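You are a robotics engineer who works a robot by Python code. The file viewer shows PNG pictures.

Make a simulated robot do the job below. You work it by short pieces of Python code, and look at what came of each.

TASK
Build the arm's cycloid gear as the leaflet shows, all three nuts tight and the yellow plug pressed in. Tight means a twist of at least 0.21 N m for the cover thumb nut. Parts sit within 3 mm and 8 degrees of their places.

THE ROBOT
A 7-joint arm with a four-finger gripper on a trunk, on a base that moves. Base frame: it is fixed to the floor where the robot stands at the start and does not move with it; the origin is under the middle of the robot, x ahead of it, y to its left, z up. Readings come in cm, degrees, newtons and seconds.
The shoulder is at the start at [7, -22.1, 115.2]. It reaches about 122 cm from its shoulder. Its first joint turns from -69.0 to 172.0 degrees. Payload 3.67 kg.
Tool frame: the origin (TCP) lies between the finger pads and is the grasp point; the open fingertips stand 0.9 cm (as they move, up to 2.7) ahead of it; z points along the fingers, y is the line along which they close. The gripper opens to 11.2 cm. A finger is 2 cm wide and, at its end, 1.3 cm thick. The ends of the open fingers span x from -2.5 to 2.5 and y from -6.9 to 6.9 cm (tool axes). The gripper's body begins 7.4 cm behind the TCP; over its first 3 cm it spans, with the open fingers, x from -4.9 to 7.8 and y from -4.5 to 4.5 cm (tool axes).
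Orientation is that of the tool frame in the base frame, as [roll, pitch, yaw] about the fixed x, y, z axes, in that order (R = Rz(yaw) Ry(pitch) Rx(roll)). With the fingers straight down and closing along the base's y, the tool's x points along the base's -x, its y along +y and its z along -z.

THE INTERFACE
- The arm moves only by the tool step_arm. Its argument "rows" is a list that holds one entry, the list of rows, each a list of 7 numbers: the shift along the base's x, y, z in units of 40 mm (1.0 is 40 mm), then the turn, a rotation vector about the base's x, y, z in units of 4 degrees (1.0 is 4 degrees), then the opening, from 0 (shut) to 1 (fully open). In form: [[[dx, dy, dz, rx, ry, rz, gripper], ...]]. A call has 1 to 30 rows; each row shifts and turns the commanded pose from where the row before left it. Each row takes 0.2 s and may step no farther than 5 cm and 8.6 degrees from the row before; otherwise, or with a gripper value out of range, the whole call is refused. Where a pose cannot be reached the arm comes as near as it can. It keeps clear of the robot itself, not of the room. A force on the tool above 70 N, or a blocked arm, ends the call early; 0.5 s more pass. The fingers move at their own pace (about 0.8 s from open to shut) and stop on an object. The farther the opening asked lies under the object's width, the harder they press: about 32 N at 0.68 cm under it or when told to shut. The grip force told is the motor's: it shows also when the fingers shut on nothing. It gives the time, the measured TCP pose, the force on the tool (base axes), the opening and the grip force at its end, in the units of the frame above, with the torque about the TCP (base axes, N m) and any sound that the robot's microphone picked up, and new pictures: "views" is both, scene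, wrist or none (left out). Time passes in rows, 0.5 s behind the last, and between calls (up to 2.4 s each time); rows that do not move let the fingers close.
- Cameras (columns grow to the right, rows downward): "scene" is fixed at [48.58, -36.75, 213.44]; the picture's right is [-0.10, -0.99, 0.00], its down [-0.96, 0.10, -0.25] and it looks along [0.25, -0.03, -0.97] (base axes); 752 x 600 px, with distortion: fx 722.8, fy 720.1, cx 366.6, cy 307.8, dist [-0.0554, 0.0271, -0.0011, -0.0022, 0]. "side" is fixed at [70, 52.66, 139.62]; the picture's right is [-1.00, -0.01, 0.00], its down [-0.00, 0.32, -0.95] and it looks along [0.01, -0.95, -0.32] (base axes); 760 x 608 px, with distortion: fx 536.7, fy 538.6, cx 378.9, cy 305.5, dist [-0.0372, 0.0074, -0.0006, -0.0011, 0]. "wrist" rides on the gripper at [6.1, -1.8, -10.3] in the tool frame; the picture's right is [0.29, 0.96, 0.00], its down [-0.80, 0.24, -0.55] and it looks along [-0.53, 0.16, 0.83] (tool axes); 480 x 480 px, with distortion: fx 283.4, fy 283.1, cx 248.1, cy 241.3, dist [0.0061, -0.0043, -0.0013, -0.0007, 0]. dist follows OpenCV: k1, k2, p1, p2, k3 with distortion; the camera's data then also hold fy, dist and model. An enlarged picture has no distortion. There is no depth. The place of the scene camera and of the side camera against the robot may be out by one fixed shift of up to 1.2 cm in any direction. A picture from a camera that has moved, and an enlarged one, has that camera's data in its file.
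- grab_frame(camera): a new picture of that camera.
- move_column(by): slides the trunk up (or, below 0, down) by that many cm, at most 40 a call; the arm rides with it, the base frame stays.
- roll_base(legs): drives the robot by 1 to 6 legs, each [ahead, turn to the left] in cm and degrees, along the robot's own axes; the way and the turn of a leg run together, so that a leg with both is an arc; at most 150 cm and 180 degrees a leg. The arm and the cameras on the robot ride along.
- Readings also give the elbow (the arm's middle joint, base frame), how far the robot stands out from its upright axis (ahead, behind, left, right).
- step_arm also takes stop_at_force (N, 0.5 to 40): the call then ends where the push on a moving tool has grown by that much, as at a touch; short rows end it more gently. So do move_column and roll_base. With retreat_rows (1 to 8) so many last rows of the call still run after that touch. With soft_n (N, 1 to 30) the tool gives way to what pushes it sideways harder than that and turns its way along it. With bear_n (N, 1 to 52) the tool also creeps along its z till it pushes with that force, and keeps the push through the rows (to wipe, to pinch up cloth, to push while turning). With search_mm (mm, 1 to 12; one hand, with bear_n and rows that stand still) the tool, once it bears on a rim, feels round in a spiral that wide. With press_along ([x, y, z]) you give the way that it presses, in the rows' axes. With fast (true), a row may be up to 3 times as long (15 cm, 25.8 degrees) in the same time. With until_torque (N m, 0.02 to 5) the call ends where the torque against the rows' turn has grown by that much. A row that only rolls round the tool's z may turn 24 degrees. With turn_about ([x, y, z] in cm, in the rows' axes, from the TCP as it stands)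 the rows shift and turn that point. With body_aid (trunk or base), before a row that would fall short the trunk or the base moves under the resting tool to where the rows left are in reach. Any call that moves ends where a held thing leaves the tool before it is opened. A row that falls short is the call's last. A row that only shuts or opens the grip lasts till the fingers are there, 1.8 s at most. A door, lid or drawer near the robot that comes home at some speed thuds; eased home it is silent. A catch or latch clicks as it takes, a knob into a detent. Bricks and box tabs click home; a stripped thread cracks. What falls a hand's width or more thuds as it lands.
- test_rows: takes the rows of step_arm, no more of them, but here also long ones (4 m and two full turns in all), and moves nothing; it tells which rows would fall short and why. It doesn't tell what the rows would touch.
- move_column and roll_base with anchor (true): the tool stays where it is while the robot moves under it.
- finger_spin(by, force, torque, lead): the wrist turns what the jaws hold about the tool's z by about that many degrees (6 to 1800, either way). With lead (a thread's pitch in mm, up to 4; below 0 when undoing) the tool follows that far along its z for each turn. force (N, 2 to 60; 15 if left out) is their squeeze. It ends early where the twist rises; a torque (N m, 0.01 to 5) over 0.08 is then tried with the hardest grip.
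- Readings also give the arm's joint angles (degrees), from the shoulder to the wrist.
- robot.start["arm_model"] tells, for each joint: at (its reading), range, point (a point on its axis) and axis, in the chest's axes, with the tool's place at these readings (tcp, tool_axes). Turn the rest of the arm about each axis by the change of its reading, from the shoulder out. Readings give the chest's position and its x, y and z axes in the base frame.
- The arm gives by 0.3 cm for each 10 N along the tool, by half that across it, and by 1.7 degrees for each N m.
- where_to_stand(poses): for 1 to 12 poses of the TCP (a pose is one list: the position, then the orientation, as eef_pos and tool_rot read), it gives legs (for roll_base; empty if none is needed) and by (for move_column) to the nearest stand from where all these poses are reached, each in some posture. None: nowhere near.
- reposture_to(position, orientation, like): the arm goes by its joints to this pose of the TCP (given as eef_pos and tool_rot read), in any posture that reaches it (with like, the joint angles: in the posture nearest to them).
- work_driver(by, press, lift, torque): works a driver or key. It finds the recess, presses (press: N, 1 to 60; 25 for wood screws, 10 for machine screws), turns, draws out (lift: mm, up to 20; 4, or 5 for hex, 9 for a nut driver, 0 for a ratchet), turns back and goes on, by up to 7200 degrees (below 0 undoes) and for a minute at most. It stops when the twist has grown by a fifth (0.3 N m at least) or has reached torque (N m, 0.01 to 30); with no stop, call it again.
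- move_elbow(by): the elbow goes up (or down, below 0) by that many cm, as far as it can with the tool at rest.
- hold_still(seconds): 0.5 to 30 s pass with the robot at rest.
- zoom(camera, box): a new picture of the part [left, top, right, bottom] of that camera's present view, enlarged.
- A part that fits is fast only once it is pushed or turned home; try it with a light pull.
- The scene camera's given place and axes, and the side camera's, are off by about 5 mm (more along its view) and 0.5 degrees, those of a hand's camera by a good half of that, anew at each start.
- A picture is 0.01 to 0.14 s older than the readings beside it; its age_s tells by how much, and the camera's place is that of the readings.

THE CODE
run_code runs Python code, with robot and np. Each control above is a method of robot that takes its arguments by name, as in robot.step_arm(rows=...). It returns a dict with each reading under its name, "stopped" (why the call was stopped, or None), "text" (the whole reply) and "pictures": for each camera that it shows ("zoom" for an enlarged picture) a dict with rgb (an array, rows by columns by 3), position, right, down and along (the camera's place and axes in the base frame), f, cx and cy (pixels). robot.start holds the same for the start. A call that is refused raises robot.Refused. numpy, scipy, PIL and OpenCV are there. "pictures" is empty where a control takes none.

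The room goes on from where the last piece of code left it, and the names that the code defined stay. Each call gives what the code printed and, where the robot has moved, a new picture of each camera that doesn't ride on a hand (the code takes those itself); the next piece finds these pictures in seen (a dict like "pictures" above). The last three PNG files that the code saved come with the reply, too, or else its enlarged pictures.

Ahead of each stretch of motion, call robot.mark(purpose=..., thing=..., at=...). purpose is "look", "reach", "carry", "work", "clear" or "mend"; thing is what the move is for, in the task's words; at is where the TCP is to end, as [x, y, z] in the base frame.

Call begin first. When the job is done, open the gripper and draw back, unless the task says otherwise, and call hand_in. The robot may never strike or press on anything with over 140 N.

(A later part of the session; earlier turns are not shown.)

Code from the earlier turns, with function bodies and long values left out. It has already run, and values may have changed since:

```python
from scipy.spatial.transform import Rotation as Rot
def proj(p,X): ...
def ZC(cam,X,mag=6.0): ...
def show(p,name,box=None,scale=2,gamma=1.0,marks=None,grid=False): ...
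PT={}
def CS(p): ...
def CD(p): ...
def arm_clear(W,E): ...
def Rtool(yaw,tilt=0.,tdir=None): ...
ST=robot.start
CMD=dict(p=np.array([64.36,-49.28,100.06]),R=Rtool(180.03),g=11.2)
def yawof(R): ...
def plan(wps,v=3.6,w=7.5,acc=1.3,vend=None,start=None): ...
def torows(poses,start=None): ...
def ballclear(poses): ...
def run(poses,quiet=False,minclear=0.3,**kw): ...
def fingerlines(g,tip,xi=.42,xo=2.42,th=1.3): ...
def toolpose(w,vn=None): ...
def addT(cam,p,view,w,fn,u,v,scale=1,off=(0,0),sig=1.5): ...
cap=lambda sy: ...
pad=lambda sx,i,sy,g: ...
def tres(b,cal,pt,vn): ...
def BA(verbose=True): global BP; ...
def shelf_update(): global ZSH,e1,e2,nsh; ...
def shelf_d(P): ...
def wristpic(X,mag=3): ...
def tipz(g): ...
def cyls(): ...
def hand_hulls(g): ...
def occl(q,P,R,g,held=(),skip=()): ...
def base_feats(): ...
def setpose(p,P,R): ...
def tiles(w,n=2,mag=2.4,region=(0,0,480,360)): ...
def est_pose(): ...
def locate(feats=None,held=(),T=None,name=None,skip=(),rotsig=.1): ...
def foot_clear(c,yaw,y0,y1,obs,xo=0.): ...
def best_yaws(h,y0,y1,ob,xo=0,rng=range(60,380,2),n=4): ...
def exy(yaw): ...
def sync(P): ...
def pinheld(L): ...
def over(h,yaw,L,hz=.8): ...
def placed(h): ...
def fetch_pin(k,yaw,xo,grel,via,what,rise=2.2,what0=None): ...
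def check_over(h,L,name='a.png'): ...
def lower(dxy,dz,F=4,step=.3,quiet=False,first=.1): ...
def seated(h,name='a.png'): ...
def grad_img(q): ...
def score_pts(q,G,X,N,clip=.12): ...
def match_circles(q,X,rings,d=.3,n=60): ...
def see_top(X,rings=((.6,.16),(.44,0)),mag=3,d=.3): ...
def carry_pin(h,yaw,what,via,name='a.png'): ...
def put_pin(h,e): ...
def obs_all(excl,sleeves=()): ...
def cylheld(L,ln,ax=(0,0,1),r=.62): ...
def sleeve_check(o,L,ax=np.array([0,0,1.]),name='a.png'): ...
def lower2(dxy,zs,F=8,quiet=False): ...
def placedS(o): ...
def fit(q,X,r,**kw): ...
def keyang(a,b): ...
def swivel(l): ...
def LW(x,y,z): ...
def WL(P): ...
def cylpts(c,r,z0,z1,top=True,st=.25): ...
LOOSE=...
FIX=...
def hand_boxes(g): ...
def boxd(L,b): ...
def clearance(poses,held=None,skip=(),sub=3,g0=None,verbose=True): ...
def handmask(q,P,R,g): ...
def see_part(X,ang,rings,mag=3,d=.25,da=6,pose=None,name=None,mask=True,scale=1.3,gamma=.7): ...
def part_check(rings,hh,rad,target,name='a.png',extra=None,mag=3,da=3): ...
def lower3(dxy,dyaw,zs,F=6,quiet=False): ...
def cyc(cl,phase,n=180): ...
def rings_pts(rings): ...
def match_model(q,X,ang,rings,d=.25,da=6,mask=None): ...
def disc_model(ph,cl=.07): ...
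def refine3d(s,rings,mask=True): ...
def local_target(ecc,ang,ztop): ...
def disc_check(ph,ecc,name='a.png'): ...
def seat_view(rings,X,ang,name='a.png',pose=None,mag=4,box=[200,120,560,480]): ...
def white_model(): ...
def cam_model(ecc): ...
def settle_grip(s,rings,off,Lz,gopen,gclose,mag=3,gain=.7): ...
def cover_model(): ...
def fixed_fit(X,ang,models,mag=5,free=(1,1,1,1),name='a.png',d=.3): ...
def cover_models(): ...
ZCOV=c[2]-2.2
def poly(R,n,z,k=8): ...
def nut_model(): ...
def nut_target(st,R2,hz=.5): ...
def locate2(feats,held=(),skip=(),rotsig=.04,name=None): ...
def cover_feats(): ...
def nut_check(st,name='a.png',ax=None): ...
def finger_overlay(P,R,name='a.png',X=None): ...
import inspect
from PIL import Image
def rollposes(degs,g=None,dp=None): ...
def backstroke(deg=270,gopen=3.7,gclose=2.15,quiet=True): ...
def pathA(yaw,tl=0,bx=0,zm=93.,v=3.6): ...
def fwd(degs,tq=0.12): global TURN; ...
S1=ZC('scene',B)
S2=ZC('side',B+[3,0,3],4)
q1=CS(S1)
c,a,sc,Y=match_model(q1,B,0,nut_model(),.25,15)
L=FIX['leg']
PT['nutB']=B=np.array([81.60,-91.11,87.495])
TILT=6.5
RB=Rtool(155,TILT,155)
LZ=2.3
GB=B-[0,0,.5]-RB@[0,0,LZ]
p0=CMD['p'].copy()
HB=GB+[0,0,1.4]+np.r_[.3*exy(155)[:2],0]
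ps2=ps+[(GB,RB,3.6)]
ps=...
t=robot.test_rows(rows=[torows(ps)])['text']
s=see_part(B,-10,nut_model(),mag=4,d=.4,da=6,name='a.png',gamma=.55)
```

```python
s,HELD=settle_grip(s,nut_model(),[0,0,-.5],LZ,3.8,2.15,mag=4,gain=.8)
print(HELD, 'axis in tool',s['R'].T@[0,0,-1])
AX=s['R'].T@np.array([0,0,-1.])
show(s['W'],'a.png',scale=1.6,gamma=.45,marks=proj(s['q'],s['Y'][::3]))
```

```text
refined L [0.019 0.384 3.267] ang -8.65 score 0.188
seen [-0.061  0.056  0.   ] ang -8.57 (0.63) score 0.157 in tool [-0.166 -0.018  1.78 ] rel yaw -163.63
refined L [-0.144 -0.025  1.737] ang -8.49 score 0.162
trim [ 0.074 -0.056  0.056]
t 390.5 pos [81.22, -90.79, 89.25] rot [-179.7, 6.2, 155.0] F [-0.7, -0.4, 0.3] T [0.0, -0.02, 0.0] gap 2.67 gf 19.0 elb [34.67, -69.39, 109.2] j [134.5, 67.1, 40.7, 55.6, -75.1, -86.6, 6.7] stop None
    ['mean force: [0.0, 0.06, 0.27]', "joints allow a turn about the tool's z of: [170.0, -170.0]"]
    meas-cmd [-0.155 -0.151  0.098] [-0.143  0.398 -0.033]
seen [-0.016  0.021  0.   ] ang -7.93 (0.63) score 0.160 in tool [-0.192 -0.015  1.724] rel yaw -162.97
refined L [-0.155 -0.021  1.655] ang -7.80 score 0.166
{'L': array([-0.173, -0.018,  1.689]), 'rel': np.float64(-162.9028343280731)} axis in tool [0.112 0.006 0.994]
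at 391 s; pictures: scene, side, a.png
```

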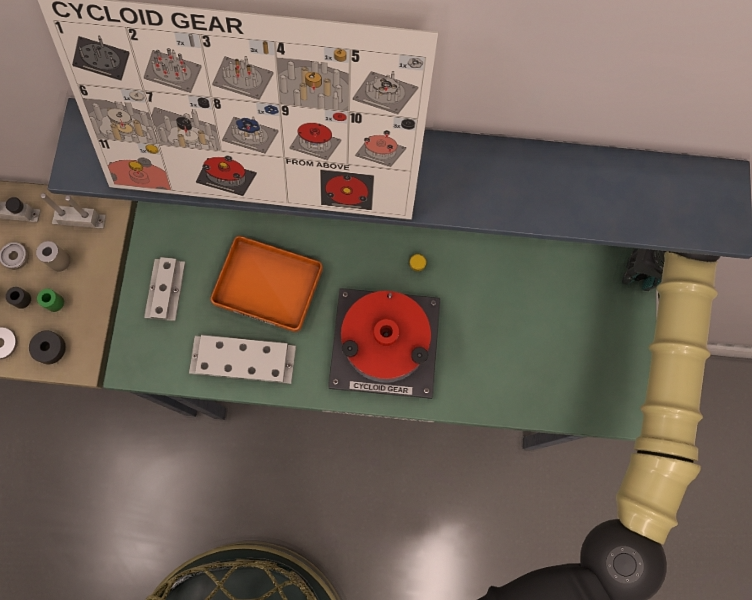

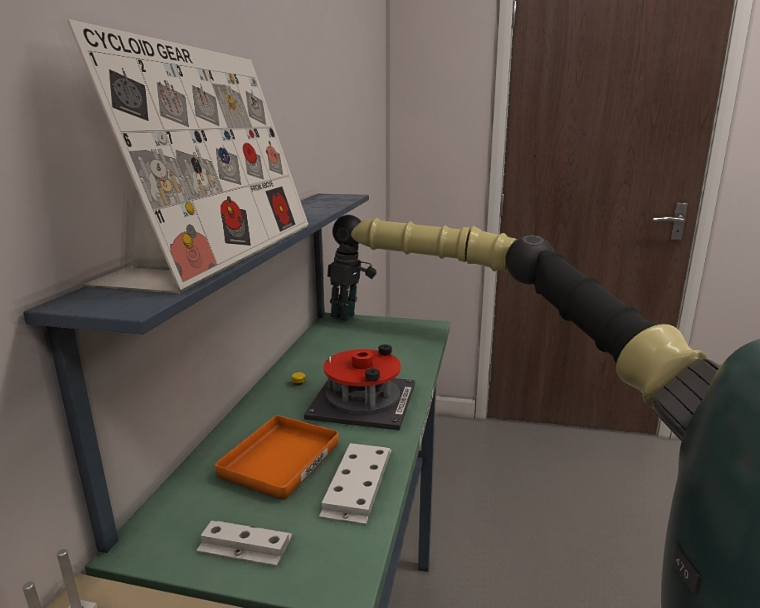

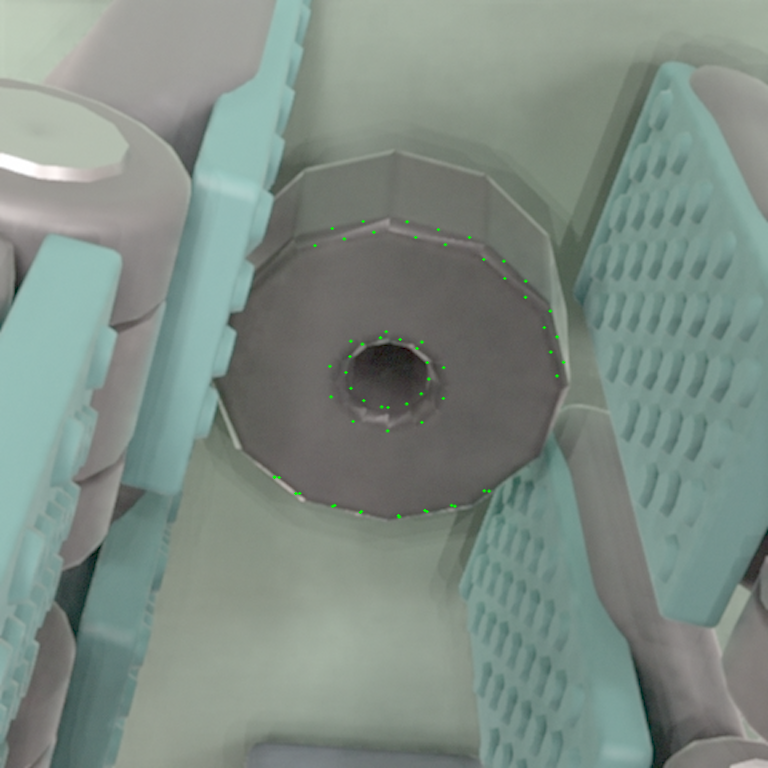

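```python
LOOSE.pop('nutB')
p0=CMD['p'].copy()
Rz=lambda a:Rot.from_euler('z',a,degrees=True).as_matrix()
RBc=CMD['R'].copy()
RF=lambda yaw:Rz(yaw-155)@RBc
R2=RF(210);T=PT['sF']+[0,0,.55+1.6]-R2@HELD['L'];print(T,WL(T))
ps=plan([(p0+[-.4,.1,1.0],None,None),(np.r_[75,-86.5,91.0],RF(160),None),(np.r_[72.5,-74,93.6],RF(175),None),(LW(4.5,-12,99.6),RF(195),None),(LW(6.1,-2.5,100.3),RF(207),None),(T+[0,0,.6],R2,None),(T,R2,None)],v=3.6,vend=.5)
print(clearance(ps,held=(HELD['L'],1.45,1.75),g0=2.67),[round(float(ballclear([p])),2) for p in ps]);t=robot.test_rows(rows=[torows(ps)])['text'];print(t)
Image.fromarray(show(seen['scene'],None,scale=.3)).save('a.png')
```

```text
[ 80.105 -44.352  98.939] [ 6.416 -0.229 98.939]
n 18 ball 0.94 hand [] held [(17, 0.35, 'post3')]
(0.86, 0.35) [2.1, 1.69, 1.74, 2.07, 2.63, 3.25, 3.66, 3.75, 3.71, 3.66, 3.51, 3.35, 3.04, 2.34, 1.75, 1.3, 1.02, 0.94]
every row is in reach
at 391 s; pictures: scene, side, a.png
```

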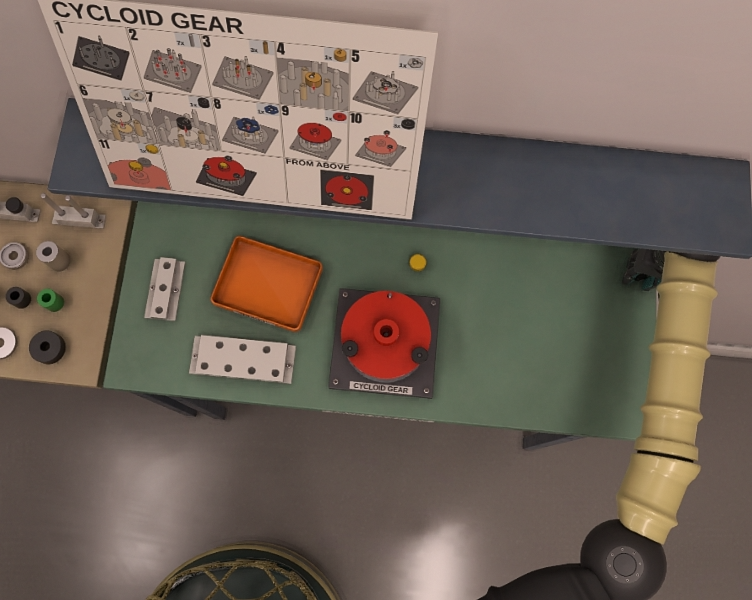

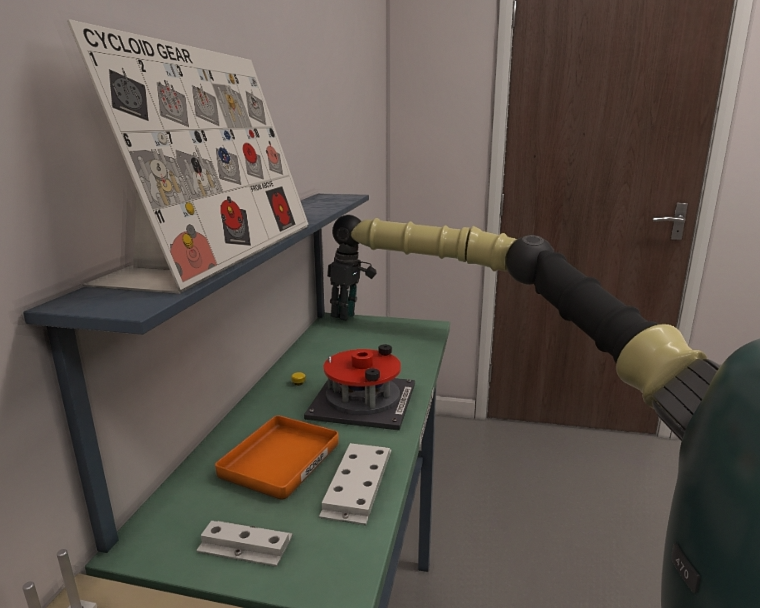

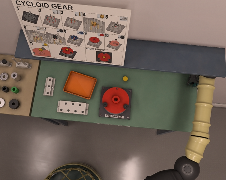

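```python
robot.mark(purpose='carry',thing='the third thumb nut',at=[float(x) for x in T-[0,0,1.35]])
run(ps)
print('arm',arm_clear(CMD['p']-22.15*CMD['R'][:,2],np.array(ST['elbow'])))
e,s=nut_check('sF')
print(refine3d(s,nut_model()))
```

```text
t 395.1 pos [80.04, -44.5, 98.95] rot [179.9, 6.3, -149.8] F [-0.2, -0.5, -0.3] T [0.01, 0.01, -0.03] gap 2.67 gf 19.0 elb [35.11, -67.0, 115.09] j [142.9, 61.9, 50.0, 99.5, -66.7, -88.7, -0.1] stop None
    ["joints allow a turn about the tool's z of: [250.0, -170.0]"]
    meas-cmd [-0.065 -0.148  0.011] [-0.014  0.223  0.211]
arm 0.9441154681709367
locate: P [ 80.025 -44.582  99.   ] P-cmd [-0.079 -0.229  0.061] x [-0.016 -0.02   0.063 -0.163  0.003  0.   ] inl [46 35 25] out 20 rms 0.014
seen [0.03 0.03 0.  ] ang 46.04 (-1.40) score 0.163 in tool [-0.214 -0.007  1.694] rel yaw -164.30
nut bottom - stud top [-0.054 -0.202  0.61 ]
refined L [-0.262  0.007  1.792] ang 47.53 score 0.171
(array([ 80.418, -44.346,  97.248]), np.float64(47.52548662412809), array([-0.262,  0.007,  1.792]))
at 395 s; pictures: scene, side, a.png
```

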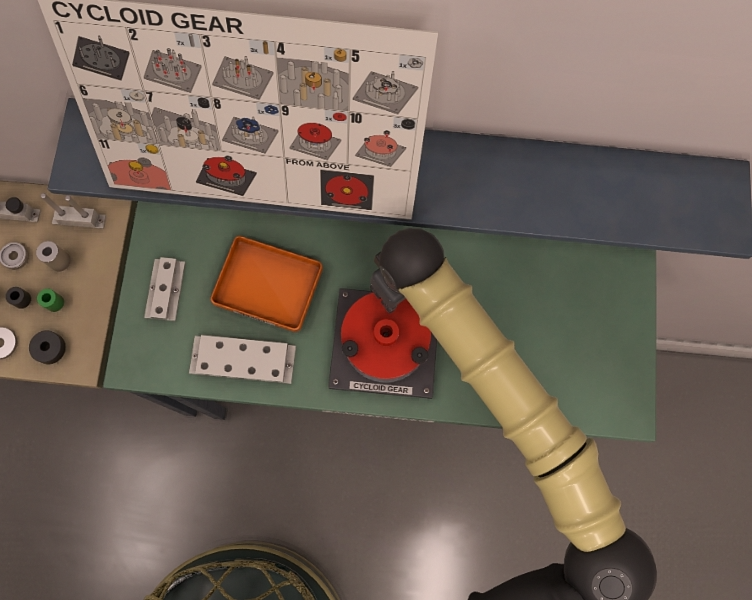

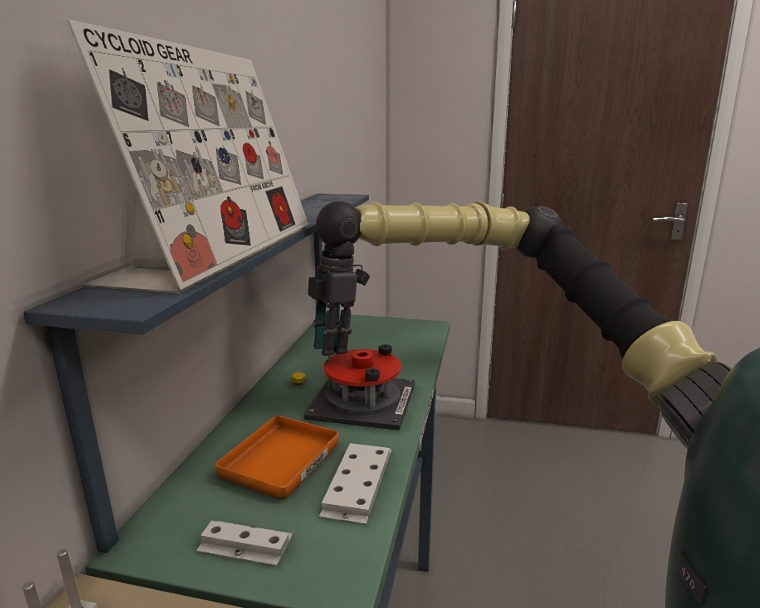

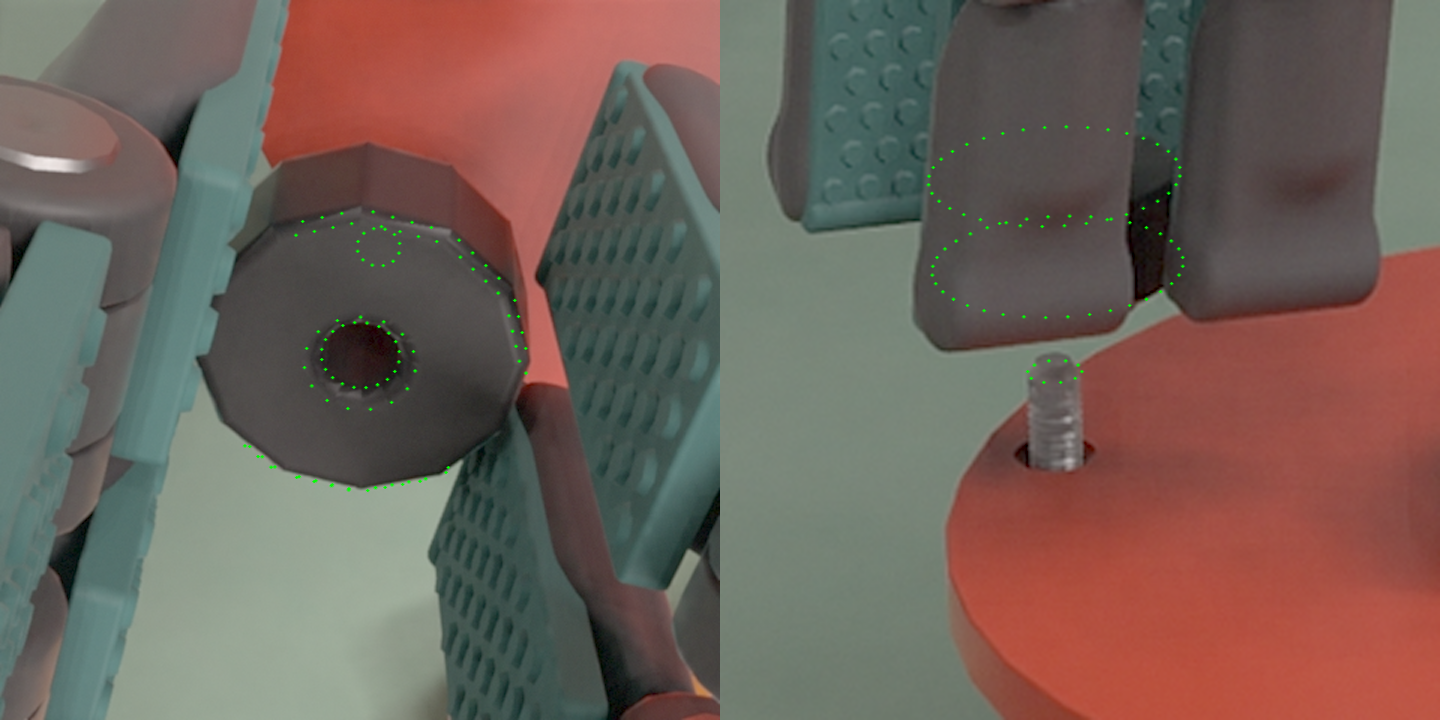

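```python
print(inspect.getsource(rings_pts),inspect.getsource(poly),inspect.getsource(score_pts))
from scipy.optimize import minimize
def nut6(s,hb=1.15,name='a.png',fixtilt=False):
    q=s['q'];G=grad_img(q);m=handmask(q,s['P'],s['R'],ST['finger_gap'])
    Y1,N1=rings_pts([poly(1.40,12,-.07),poly(1.33,12,0)]);Y2,N2=rings_pts([poly(1.40,12,-hb)]);Y3,N3=rings_pts([((0,0,0),.46,30),((0,0,-.13),.325,40)])
    v=Rz(-s['a'])@(q['position']-s['c']);v=v[:2]/np.linalg.norm(v[:2])
    k2=N2[:,:2]@v>.3
    Y1n=Y1[:,2]<-.01;k1=(Y1n&(N1[:,:2]@v>-.1))|(~Y1n)
    k3=(Y3[:,2]>-.01)|(N3[:,:2]@v<0)
    Y0=np.vstack([Y1[k1],Y2[k2],Y3[k3]]);N0=np.vstack([N1[k1],N2[k2],N3[k3]])
    ray_=(s['c']-q['position']);ray_/=-ray_[2]
    def rot(x): return Rot.from_rotvec(np.radians([x[4]*30*(not fixtilt),x[5]*30*(not fixtilt),0])).as_matrix()@Rz(s['a']+x[3]*20)
    def place(x): return Y0@rot(x).T+s['c']+[x[0],x[1],0]+ray_*x[2]*3,N0@rot(x).T
    uv=proj(q,place(np.zeros(6))[0]);keep=m[uv[:,1].astype(int),uv[:,0].astype(int)]==0
    f=lambda x:-score_pts(q,G,place(x)[0][keep],place(x)[1][keep],clip=.25).mean()
    rs=[]
    for sd in range(8):
        x0=np.random.default_rng(sd).normal(0,[.02,.02,.02,.04,.06,.06])*(sd>0)
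        rs.append(minimize(f,x0,method='Nelder-Mead',options=dict(initial_simplex=x0+np.vstack([np.zeros(6),np.eye(6)*.03]),xatol=1e-3,fatol=1e-5,maxiter=1500)))
    rs.sort(key=lambda r:r.fun)
    for r in rs[:4]:
        x=r.x;c=s['c']+[x[0],x[1],0]+ray_*x[2]*3;print('%.3f'%-r.fun,c,'tilt',x[4:]*30,'bottom',c+rot(x)@[0,0,-1.6],'L',s['R'].T@(c-s['P']))
    x=rs[0].x;c=s['c']+[x[0],x[1],0]+ray_*x[2]*3
    if name: show(s['W'],name,scale=2,gamma=.5,marks=proj(q,place(x)[0][keep][::2]))
    return c,rot(x)
for hb in (1.05,1.1,1.15,1.2): print(hb);c,Rn=nut6(s,hb,None)
c,Rn=nut6(s,1.1);print(c+Rn@[0,0,-1.6]-PT['sF'])
```

```text
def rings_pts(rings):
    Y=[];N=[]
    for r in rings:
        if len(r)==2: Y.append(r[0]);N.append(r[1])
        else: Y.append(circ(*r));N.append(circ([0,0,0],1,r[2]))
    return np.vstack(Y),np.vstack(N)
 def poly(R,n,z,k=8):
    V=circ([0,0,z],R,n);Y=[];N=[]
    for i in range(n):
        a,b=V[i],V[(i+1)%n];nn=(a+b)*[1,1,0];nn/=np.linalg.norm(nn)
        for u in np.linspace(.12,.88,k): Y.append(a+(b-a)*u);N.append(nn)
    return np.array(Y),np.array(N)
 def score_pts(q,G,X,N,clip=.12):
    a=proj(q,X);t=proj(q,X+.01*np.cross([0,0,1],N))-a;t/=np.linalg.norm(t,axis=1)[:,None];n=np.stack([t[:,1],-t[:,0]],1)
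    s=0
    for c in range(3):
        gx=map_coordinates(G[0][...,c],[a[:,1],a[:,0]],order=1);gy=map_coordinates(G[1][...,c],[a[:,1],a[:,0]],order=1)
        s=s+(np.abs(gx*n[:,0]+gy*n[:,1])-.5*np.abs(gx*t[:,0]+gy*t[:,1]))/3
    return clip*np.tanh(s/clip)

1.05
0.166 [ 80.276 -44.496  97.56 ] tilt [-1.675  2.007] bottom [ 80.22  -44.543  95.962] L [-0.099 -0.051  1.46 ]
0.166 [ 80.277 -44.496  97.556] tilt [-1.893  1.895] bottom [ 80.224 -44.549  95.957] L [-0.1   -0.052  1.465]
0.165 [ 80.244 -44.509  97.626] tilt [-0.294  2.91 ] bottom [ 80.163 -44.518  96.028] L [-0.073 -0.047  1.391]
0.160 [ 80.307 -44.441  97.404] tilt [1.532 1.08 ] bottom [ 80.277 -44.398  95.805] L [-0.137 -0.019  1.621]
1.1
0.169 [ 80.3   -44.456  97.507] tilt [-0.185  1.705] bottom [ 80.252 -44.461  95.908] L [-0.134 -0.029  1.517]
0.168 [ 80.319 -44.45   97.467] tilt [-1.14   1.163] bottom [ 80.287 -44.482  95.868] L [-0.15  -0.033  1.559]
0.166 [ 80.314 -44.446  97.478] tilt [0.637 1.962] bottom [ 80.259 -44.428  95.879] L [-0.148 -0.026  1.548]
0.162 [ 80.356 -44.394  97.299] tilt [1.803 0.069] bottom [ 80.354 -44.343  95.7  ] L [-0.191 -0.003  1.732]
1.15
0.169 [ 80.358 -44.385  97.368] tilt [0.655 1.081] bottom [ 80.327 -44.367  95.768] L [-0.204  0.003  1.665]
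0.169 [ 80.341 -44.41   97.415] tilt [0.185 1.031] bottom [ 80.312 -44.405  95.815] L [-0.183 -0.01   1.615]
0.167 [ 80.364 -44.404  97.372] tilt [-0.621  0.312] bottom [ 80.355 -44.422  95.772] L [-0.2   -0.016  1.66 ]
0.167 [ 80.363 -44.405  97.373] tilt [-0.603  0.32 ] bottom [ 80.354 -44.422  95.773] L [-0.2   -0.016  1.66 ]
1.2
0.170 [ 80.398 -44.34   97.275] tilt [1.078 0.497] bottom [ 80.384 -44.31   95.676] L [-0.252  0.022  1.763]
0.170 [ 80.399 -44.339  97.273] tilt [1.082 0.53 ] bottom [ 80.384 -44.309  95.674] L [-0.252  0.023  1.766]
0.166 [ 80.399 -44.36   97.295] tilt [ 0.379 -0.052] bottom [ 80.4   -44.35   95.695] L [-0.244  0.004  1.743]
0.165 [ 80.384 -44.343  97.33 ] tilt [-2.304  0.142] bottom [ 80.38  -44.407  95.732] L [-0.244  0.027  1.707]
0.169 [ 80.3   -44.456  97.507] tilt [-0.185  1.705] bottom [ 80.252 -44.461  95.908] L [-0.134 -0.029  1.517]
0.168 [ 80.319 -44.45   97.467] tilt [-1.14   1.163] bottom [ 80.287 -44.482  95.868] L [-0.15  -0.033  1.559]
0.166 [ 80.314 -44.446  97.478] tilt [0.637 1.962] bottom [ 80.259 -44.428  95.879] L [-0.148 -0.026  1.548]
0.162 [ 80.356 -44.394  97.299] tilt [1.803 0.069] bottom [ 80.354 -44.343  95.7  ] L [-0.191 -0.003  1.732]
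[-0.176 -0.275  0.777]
at 395 s; pictures: a.png
```

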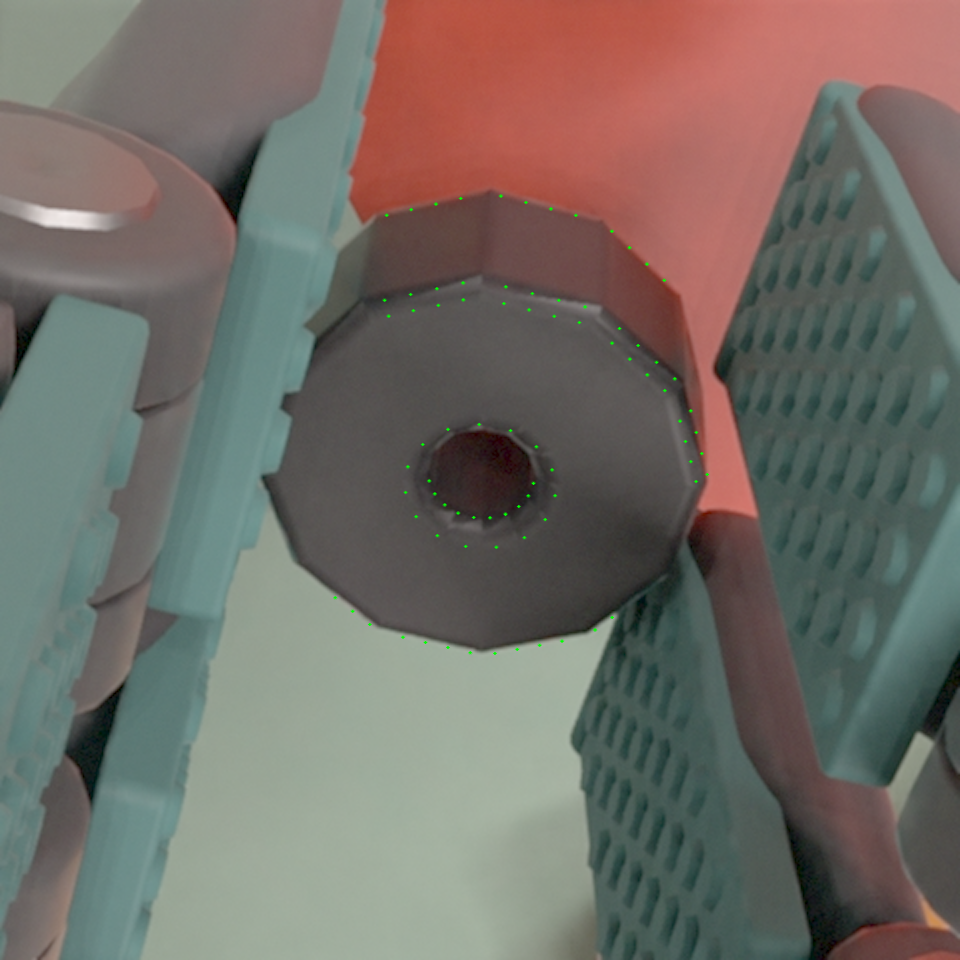

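```python
HELD['L']=np.array([-0.21,-0.005,1.70])
r=lower3((0.08,0.18),0,[.15,.4],F=5)
e,s=nut_check('sF')
```

```text
t 395.8 pos [80.23, -44.5, 98.52] rot [-180.0, 6.3, -149.8] F [0.0, 0.9, -0.7] T [0.01, 0.0, 0.0] gap 2.67 gf 18.2 elb [34.87, -66.79, 115.16] j [142.6, 61.8, 49.9, 99.6, -66.8, -88.2, 0.1] stop None
    ["joints allow a turn about the tool's z of: [250.0, -170.0]"]
    meas-cmd [ 0.045 -0.328 -0.019] [-0.1    0.173  0.2  ]
locate: P [ 80.161 -44.393  98.566] P-cmd [-0.024 -0.22   0.026] x [-0.043  0.087 -0.028 -0.011  0.003 -0.   ] inl [44 37 24] out 24 rms 0.014
seen [0.001 0.004 0.   ] ang 46.97 (-0.40) score 0.166 in tool [-0.213 -0.002  1.7  ] rel yaw -163.30
nut bottom - stud top [ 0.078 -0.01   0.168]
at 396 s; pictures: scene, side, a.png
```

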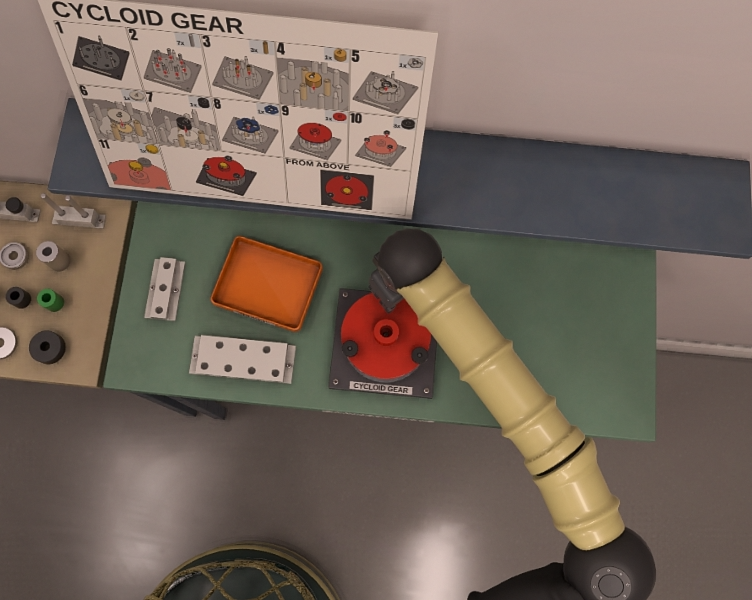

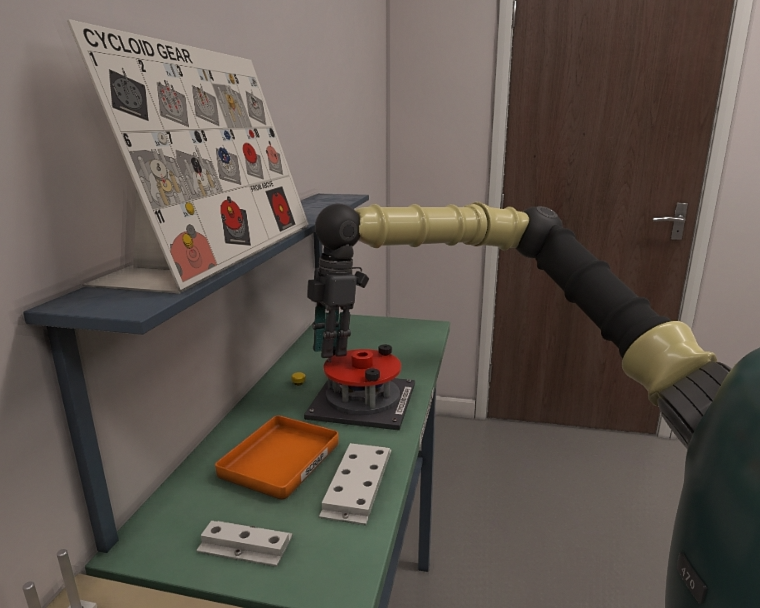

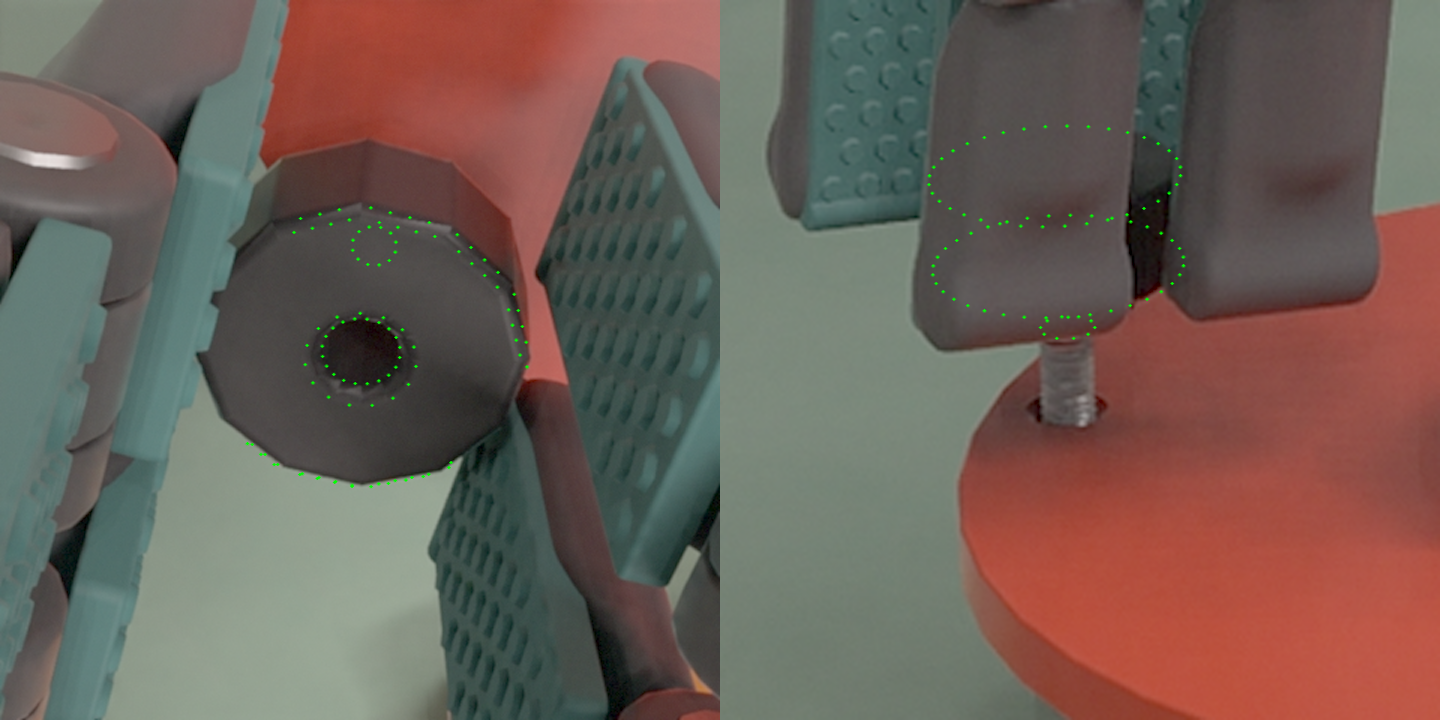

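```python
r=lower3((-0.03,0.03),0,[.2,.4,.6,.75,.9,1.0,1.05],F=4.5)
e,s=nut_check('sF');c,Rn=nut6(s,1.18,None)
```

```text
t 397.8 pos [80.24, -44.31, 97.75] rot [-179.9, 6.5, -149.8] F [2.8, 1.9, -0.4] T [0.02, -0.07, -0.02] gap 2.59 gf 18.5 elb [35.2, -67.14, 115.24] j [142.4, 62.1, 49.4, 100.3, -67.2, -87.3, 0.3] stop stopped in row 7: the force on the tool changed by as much as was asked; the commanded pose now lies on the row's line, as far along as the tool got
    ["joints allow a turn about the tool's z of: [250.0, -170.0]", "stopped in row 7: the force on the tool changed by as much as was asked; the commanded pose now lies on the row's line, as far along as the tool got"]
locate: P [ 80.171 -44.312  97.668] P-cmd [-0.069 -0.002 -0.082] x [-0.044  0.045 -0.059 -0.014  0.003 -0.   ] inl [43 34 25] out 25 rms 0.014
seen [-0.089 -0.011  0.   ] ang 50.36 (3.05) score 0.160 in tool [-0.128  0.03   1.691] rel yaw -159.85
nut bottom - stud top [ 0.003  0.059 -0.728]
0.167 [ 80.468 -44.084  95.923] tilt [ 0.524 -0.393] bottom [ 80.479 -44.069  94.323] L [-0.172  0.05   1.776]
0.167 [ 80.468 -44.085  95.925] tilt [ 0.548 -0.377] bottom [ 80.478 -44.069  94.325] L [-0.171  0.049  1.774]
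0.167 [ 80.471 -44.083  95.918] tilt [ 0.52  -0.388] bottom [ 80.482 -44.068  94.318] L [-0.174  0.049  1.781]
0.167 [ 80.471 -44.085  95.921] tilt [ 0.541 -0.425] bottom [ 80.483 -44.07   94.321] L [-0.173  0.047  1.778]
at 398 s; pictures: scene, side, a.png
```

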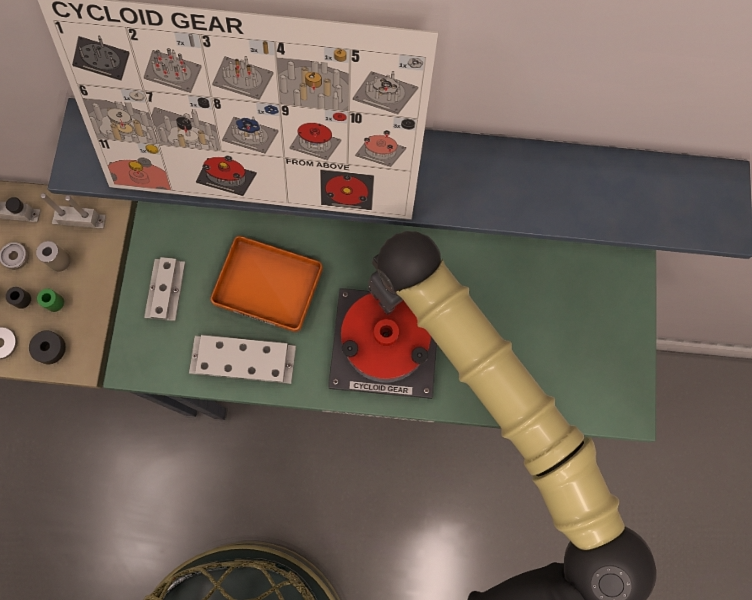

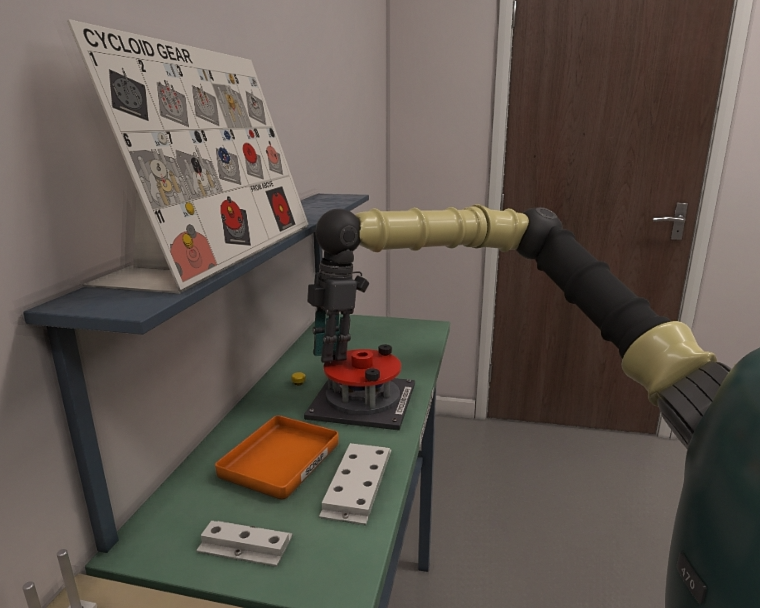

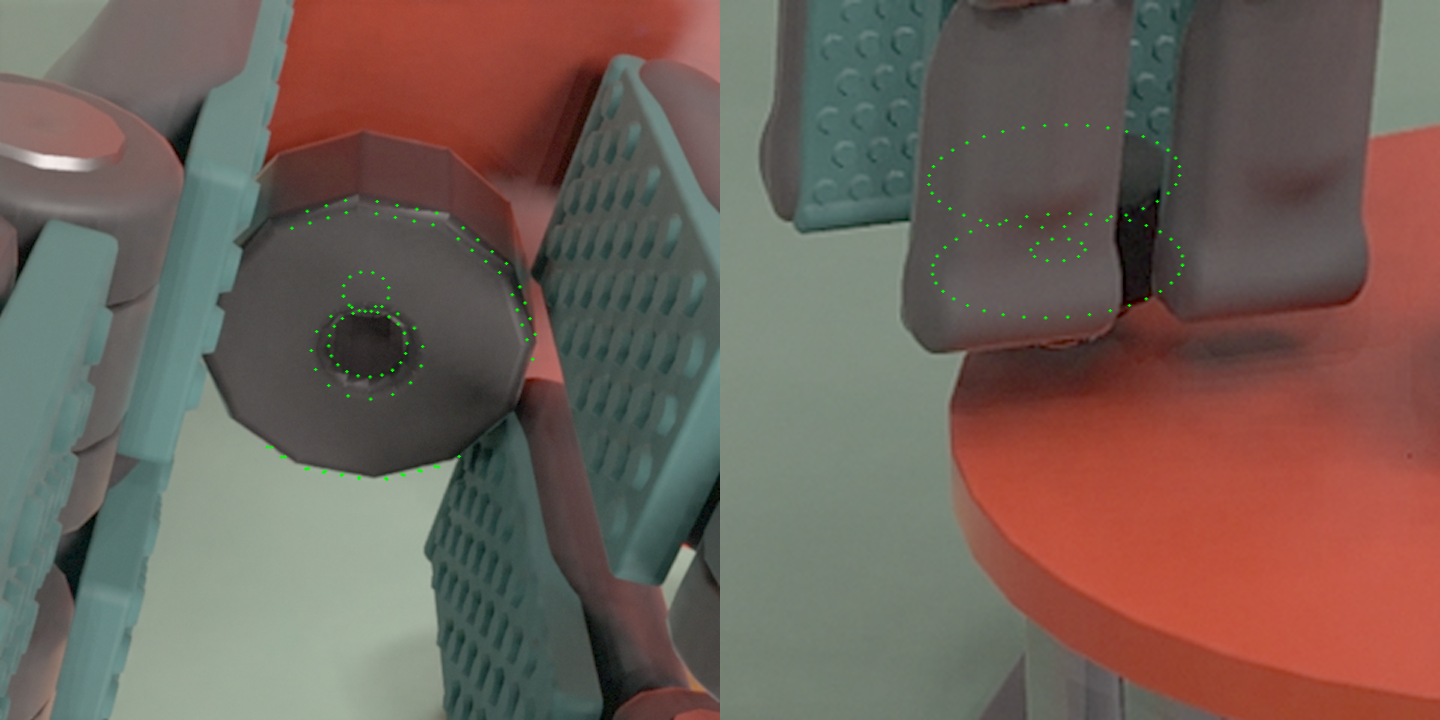

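```python
HELD['L']=np.array([-0.14,0.035,1.73])
Cn=CMD['p']+CMD['R']@HELD['L']+[.04,.03,0];print(Cn-PT['sF'],yawof(CMD['R']))
R0_=CMD['R'].copy();ps=[];a=0
for d in [0,4]+[7.6]*10+[4]:
    a-=d;R=Rz(a)@R0_;ps.append((Cn-R@HELD['L'],R,2.15))
print(a,clearance(ps,g0=2.59,skip=('post3',)),[round(float(ballclear([p])),2) for p in ps]);t=robot.test_rows(rows=[torows(ps)])['text'];print(t)
assert t.startswith('every')
robot.mark(purpose='work',thing='the third thumb nut',at=[80.25,-44.15,97.6])
r=run(ps,bear_n=4,press_along=[0,0,-1],until_torque=0.2)
TURN=84
print(yawof(CMD['R']),CMD['p'],'arm',arm_clear(CMD['p']-22.15*CMD['R'][:,2],np.array(ST['elbow'])))
HELD['rel']=-160
e,s=nut_check('sF');c,Rn=nut6(s,1.18,None)
```

```text
[0.124 0.104 0.917] 210.0
n 13 ball 0.77 hand [(0, 0.72, 'covertop'), (1, 0.72, 'covertop'), (2, 0.72, 'covertop'), (3, 0.72, 'covertop'), (4, 0.72, 'covertop'), (5, 0.72, 'covertop'), (6, 0.72, 'covertop'), (7, 0.72, 'covertop'), (8, 0.72, 'covertop'), (9, 0.72, 'covertop'), (10, 0.72, 'covertop'), (11, 0.72, 'covertop'), (12, 0.7, 'hubtop')] held []
-83.99999999999999 (0.7, 9) [0.77, 0.9, 1.11, 1.28, 1.41, 1.49, 1.51, 1.49, 1.42, 1.3, 1.14, 0.93, 0.8]
every row is in reach
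t 400.8 pos [80.29, -43.89, 97.53] rot [-179.9, 6.7, 126.3] F [0.4, -1.8, 4.7] T [-0.03, 0.0, 0.04] gap 2.59 gf 18.5 elb [35.63, -62.75, 122.15] j [150.7, 53.2, 35.1, 101.0, -65.7, -83.7, 83.9] stop None
    ["joints allow a turn about the tool's z of: [160.0, -260.0]"]
126.00000000000003 [ 80.29 -43.89  97.53] arm 0.8266511313243461
locate: P [ 80.236 -43.967  97.628] P-cmd [-0.054 -0.077  0.098] x [-0.04  -0.135  0.049  0.     0.005  0.   ] inl [66 17 34] out 43 rms 0.010
seen [-0.019  0.024  0.   ] ang -34.23 (-0.55) score 0.158 in tool [-0.11   0.034  1.726] rel yaw -160.55
nut bottom - stud top [ 0.017 -0.012 -0.804]
0.156 [ 80.458 -44.212  95.899] tilt [-0.795  0.247] bottom [ 80.451 -44.234  94.299] L [-0.124  0.036  1.755]
0.156 [ 80.452 -44.208  95.911] tilt [-0.769  0.322] bottom [ 80.443 -44.23   94.311] L [-0.119  0.033  1.743]
0.153 [ 80.432 -44.201  95.934] tilt [-0.619 -1.293] bottom [ 80.468 -44.218  94.334] L [-0.104  0.021  1.718]
0.150 [ 80.451 -44.221  95.922] tilt [0.862 0.463] bottom [ 80.438 -44.197  94.322] L [-0.13   0.025  1.733]
at 401 s; pictures: scene, side, a.png
```

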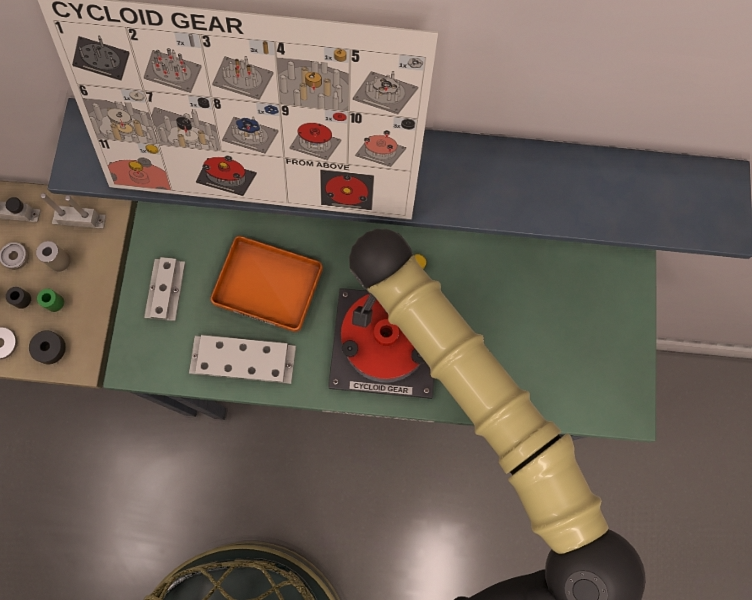

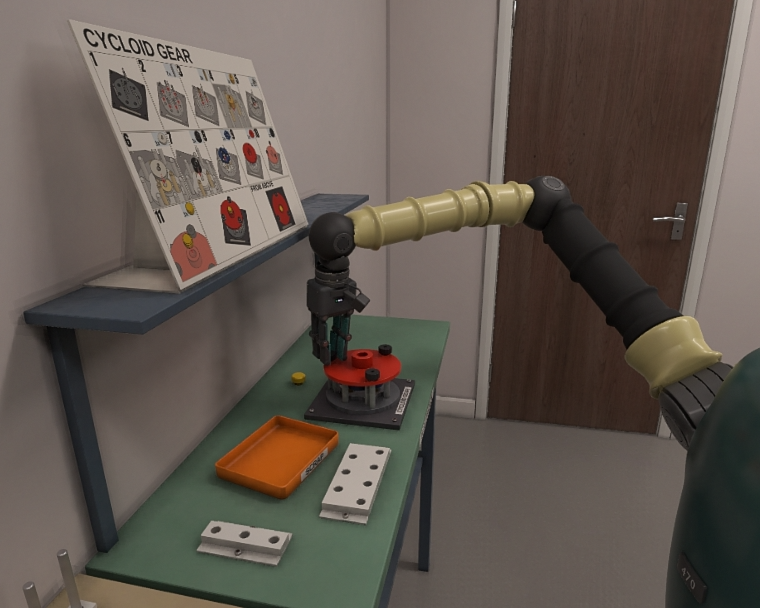

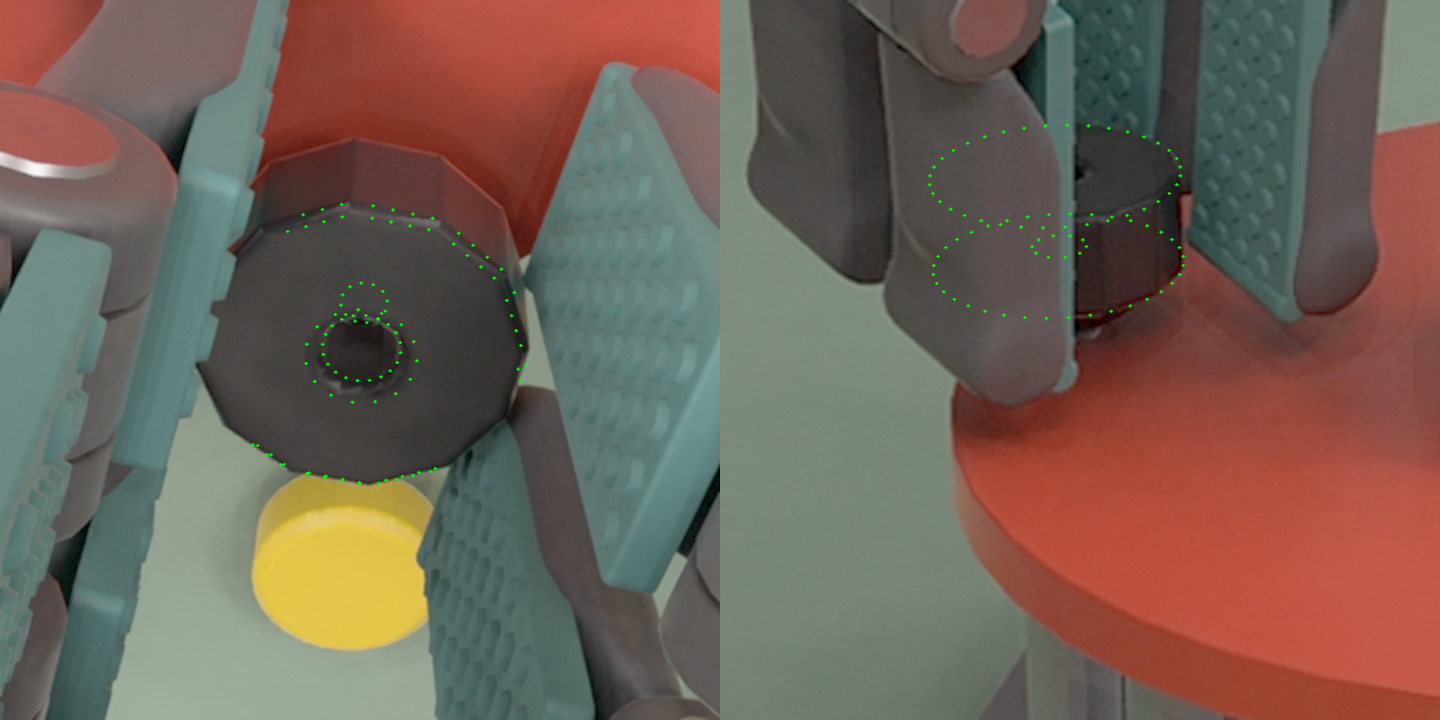

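```python
PV=CMD['p']+CMD['R']@np.array([-0.11,0.034,1.73])+[0,0,-.6+.12];print(PV,PV-PT['sF'])
TB=4.6
def poseB(yaw,g,t=TB,td=168.):
    R=Rtool(yaw,t,td);return (PV-R@[0,0.02,2.3],R,g)
def yawsteps(y0,y1,mx=23.5,first=10,last=10):
    sg=np.sign(y1-y0);D=abs(y1-y0)-first-last;n=int(np.ceil(D/mx));return y0+sg*np.cumsum([first]+[D/n]*n+[last])
ps=[(CMD['p'].copy(),CMD['R'],3.5),poseB(132.5,3.5)]+[poseB(y,3.5) for y in yawsteps(132.5,370.5,first=14)]+[poseB(370.5,2.35)]*2
print(clearance(ps,skip=('post3',)),ballclear(ps));t=robot.test_rows(rows=[torows(ps)])['text'];print(t)
assert t.startswith('every')
run(ps)
s=see_part(PT['sF']+[0,0,.78],25.8,nut_model(),d=.25,da=9,mag=4,name='a.png',gamma=.5)
print(refine3d(s,nut_model()))
```

```text
[ 80.497 -44.117  95.344] [0.068 0.069 0.213]
n 16 ball 0.66 hand [(0, 0.4, 'hubtop'), (1, 0.5, 'hubtop'), (2, 0.59, 'covertop'), (3, 0.61, 'covertop'), (4, 0.61, 'covertop'), (5, 0.53, 'hubtop'), (6, 0.32, 'hubtop'), (7, 0.59, 'covertop'), (8, 0.58, 'covertop'), (9, 0.33, 'hubtop'), (10, 0.42, 'hubtop'), (11, 0.59, 'covertop'), (12, 0.63, 'covertop'), (13, 0.6, 'covertop'), (14, 0.65, 'covertop'), (15, 0.65, 'covertop')] held []
(0.32, 9) 0.6601201612561169
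every row is in reach
t 405.8 pos [80.33, -44.03, 97.57] rot [178.3, -4.3, 10.8] F [2.5, -2.2, 0.9] T [0.0, 0.01, 0.04] gap 2.59 gf 6.2 elb [36.96, -66.85, 113.54] j [135.8, 62.5, 57.9, 100.5, -72.3, -92.8, -157.7] stop None
    ['mean force: [2.42, -1.71, 1.72]', "joints allow a turn about the tool's z of: [360.0, -10.0]"]
    meas-cmd [ 0.017  0.029 -0.066] [ 0.072 -0.038  0.239]
seen [0.095 0.054 0.   ] ang 26.55 (0.75) score 0.207 in tool [0.018 0.027 1.722] rel yaw 15.81
refined L [0.023 0.025 1.708] ang 26.66 score 0.207
(array([ 80.528, -44.13 ,  95.924]), np.float64(26.656639521041797), array([0.023, 0.025, 1.708]))
at 406 s; pictures: scene, side, a.png
```

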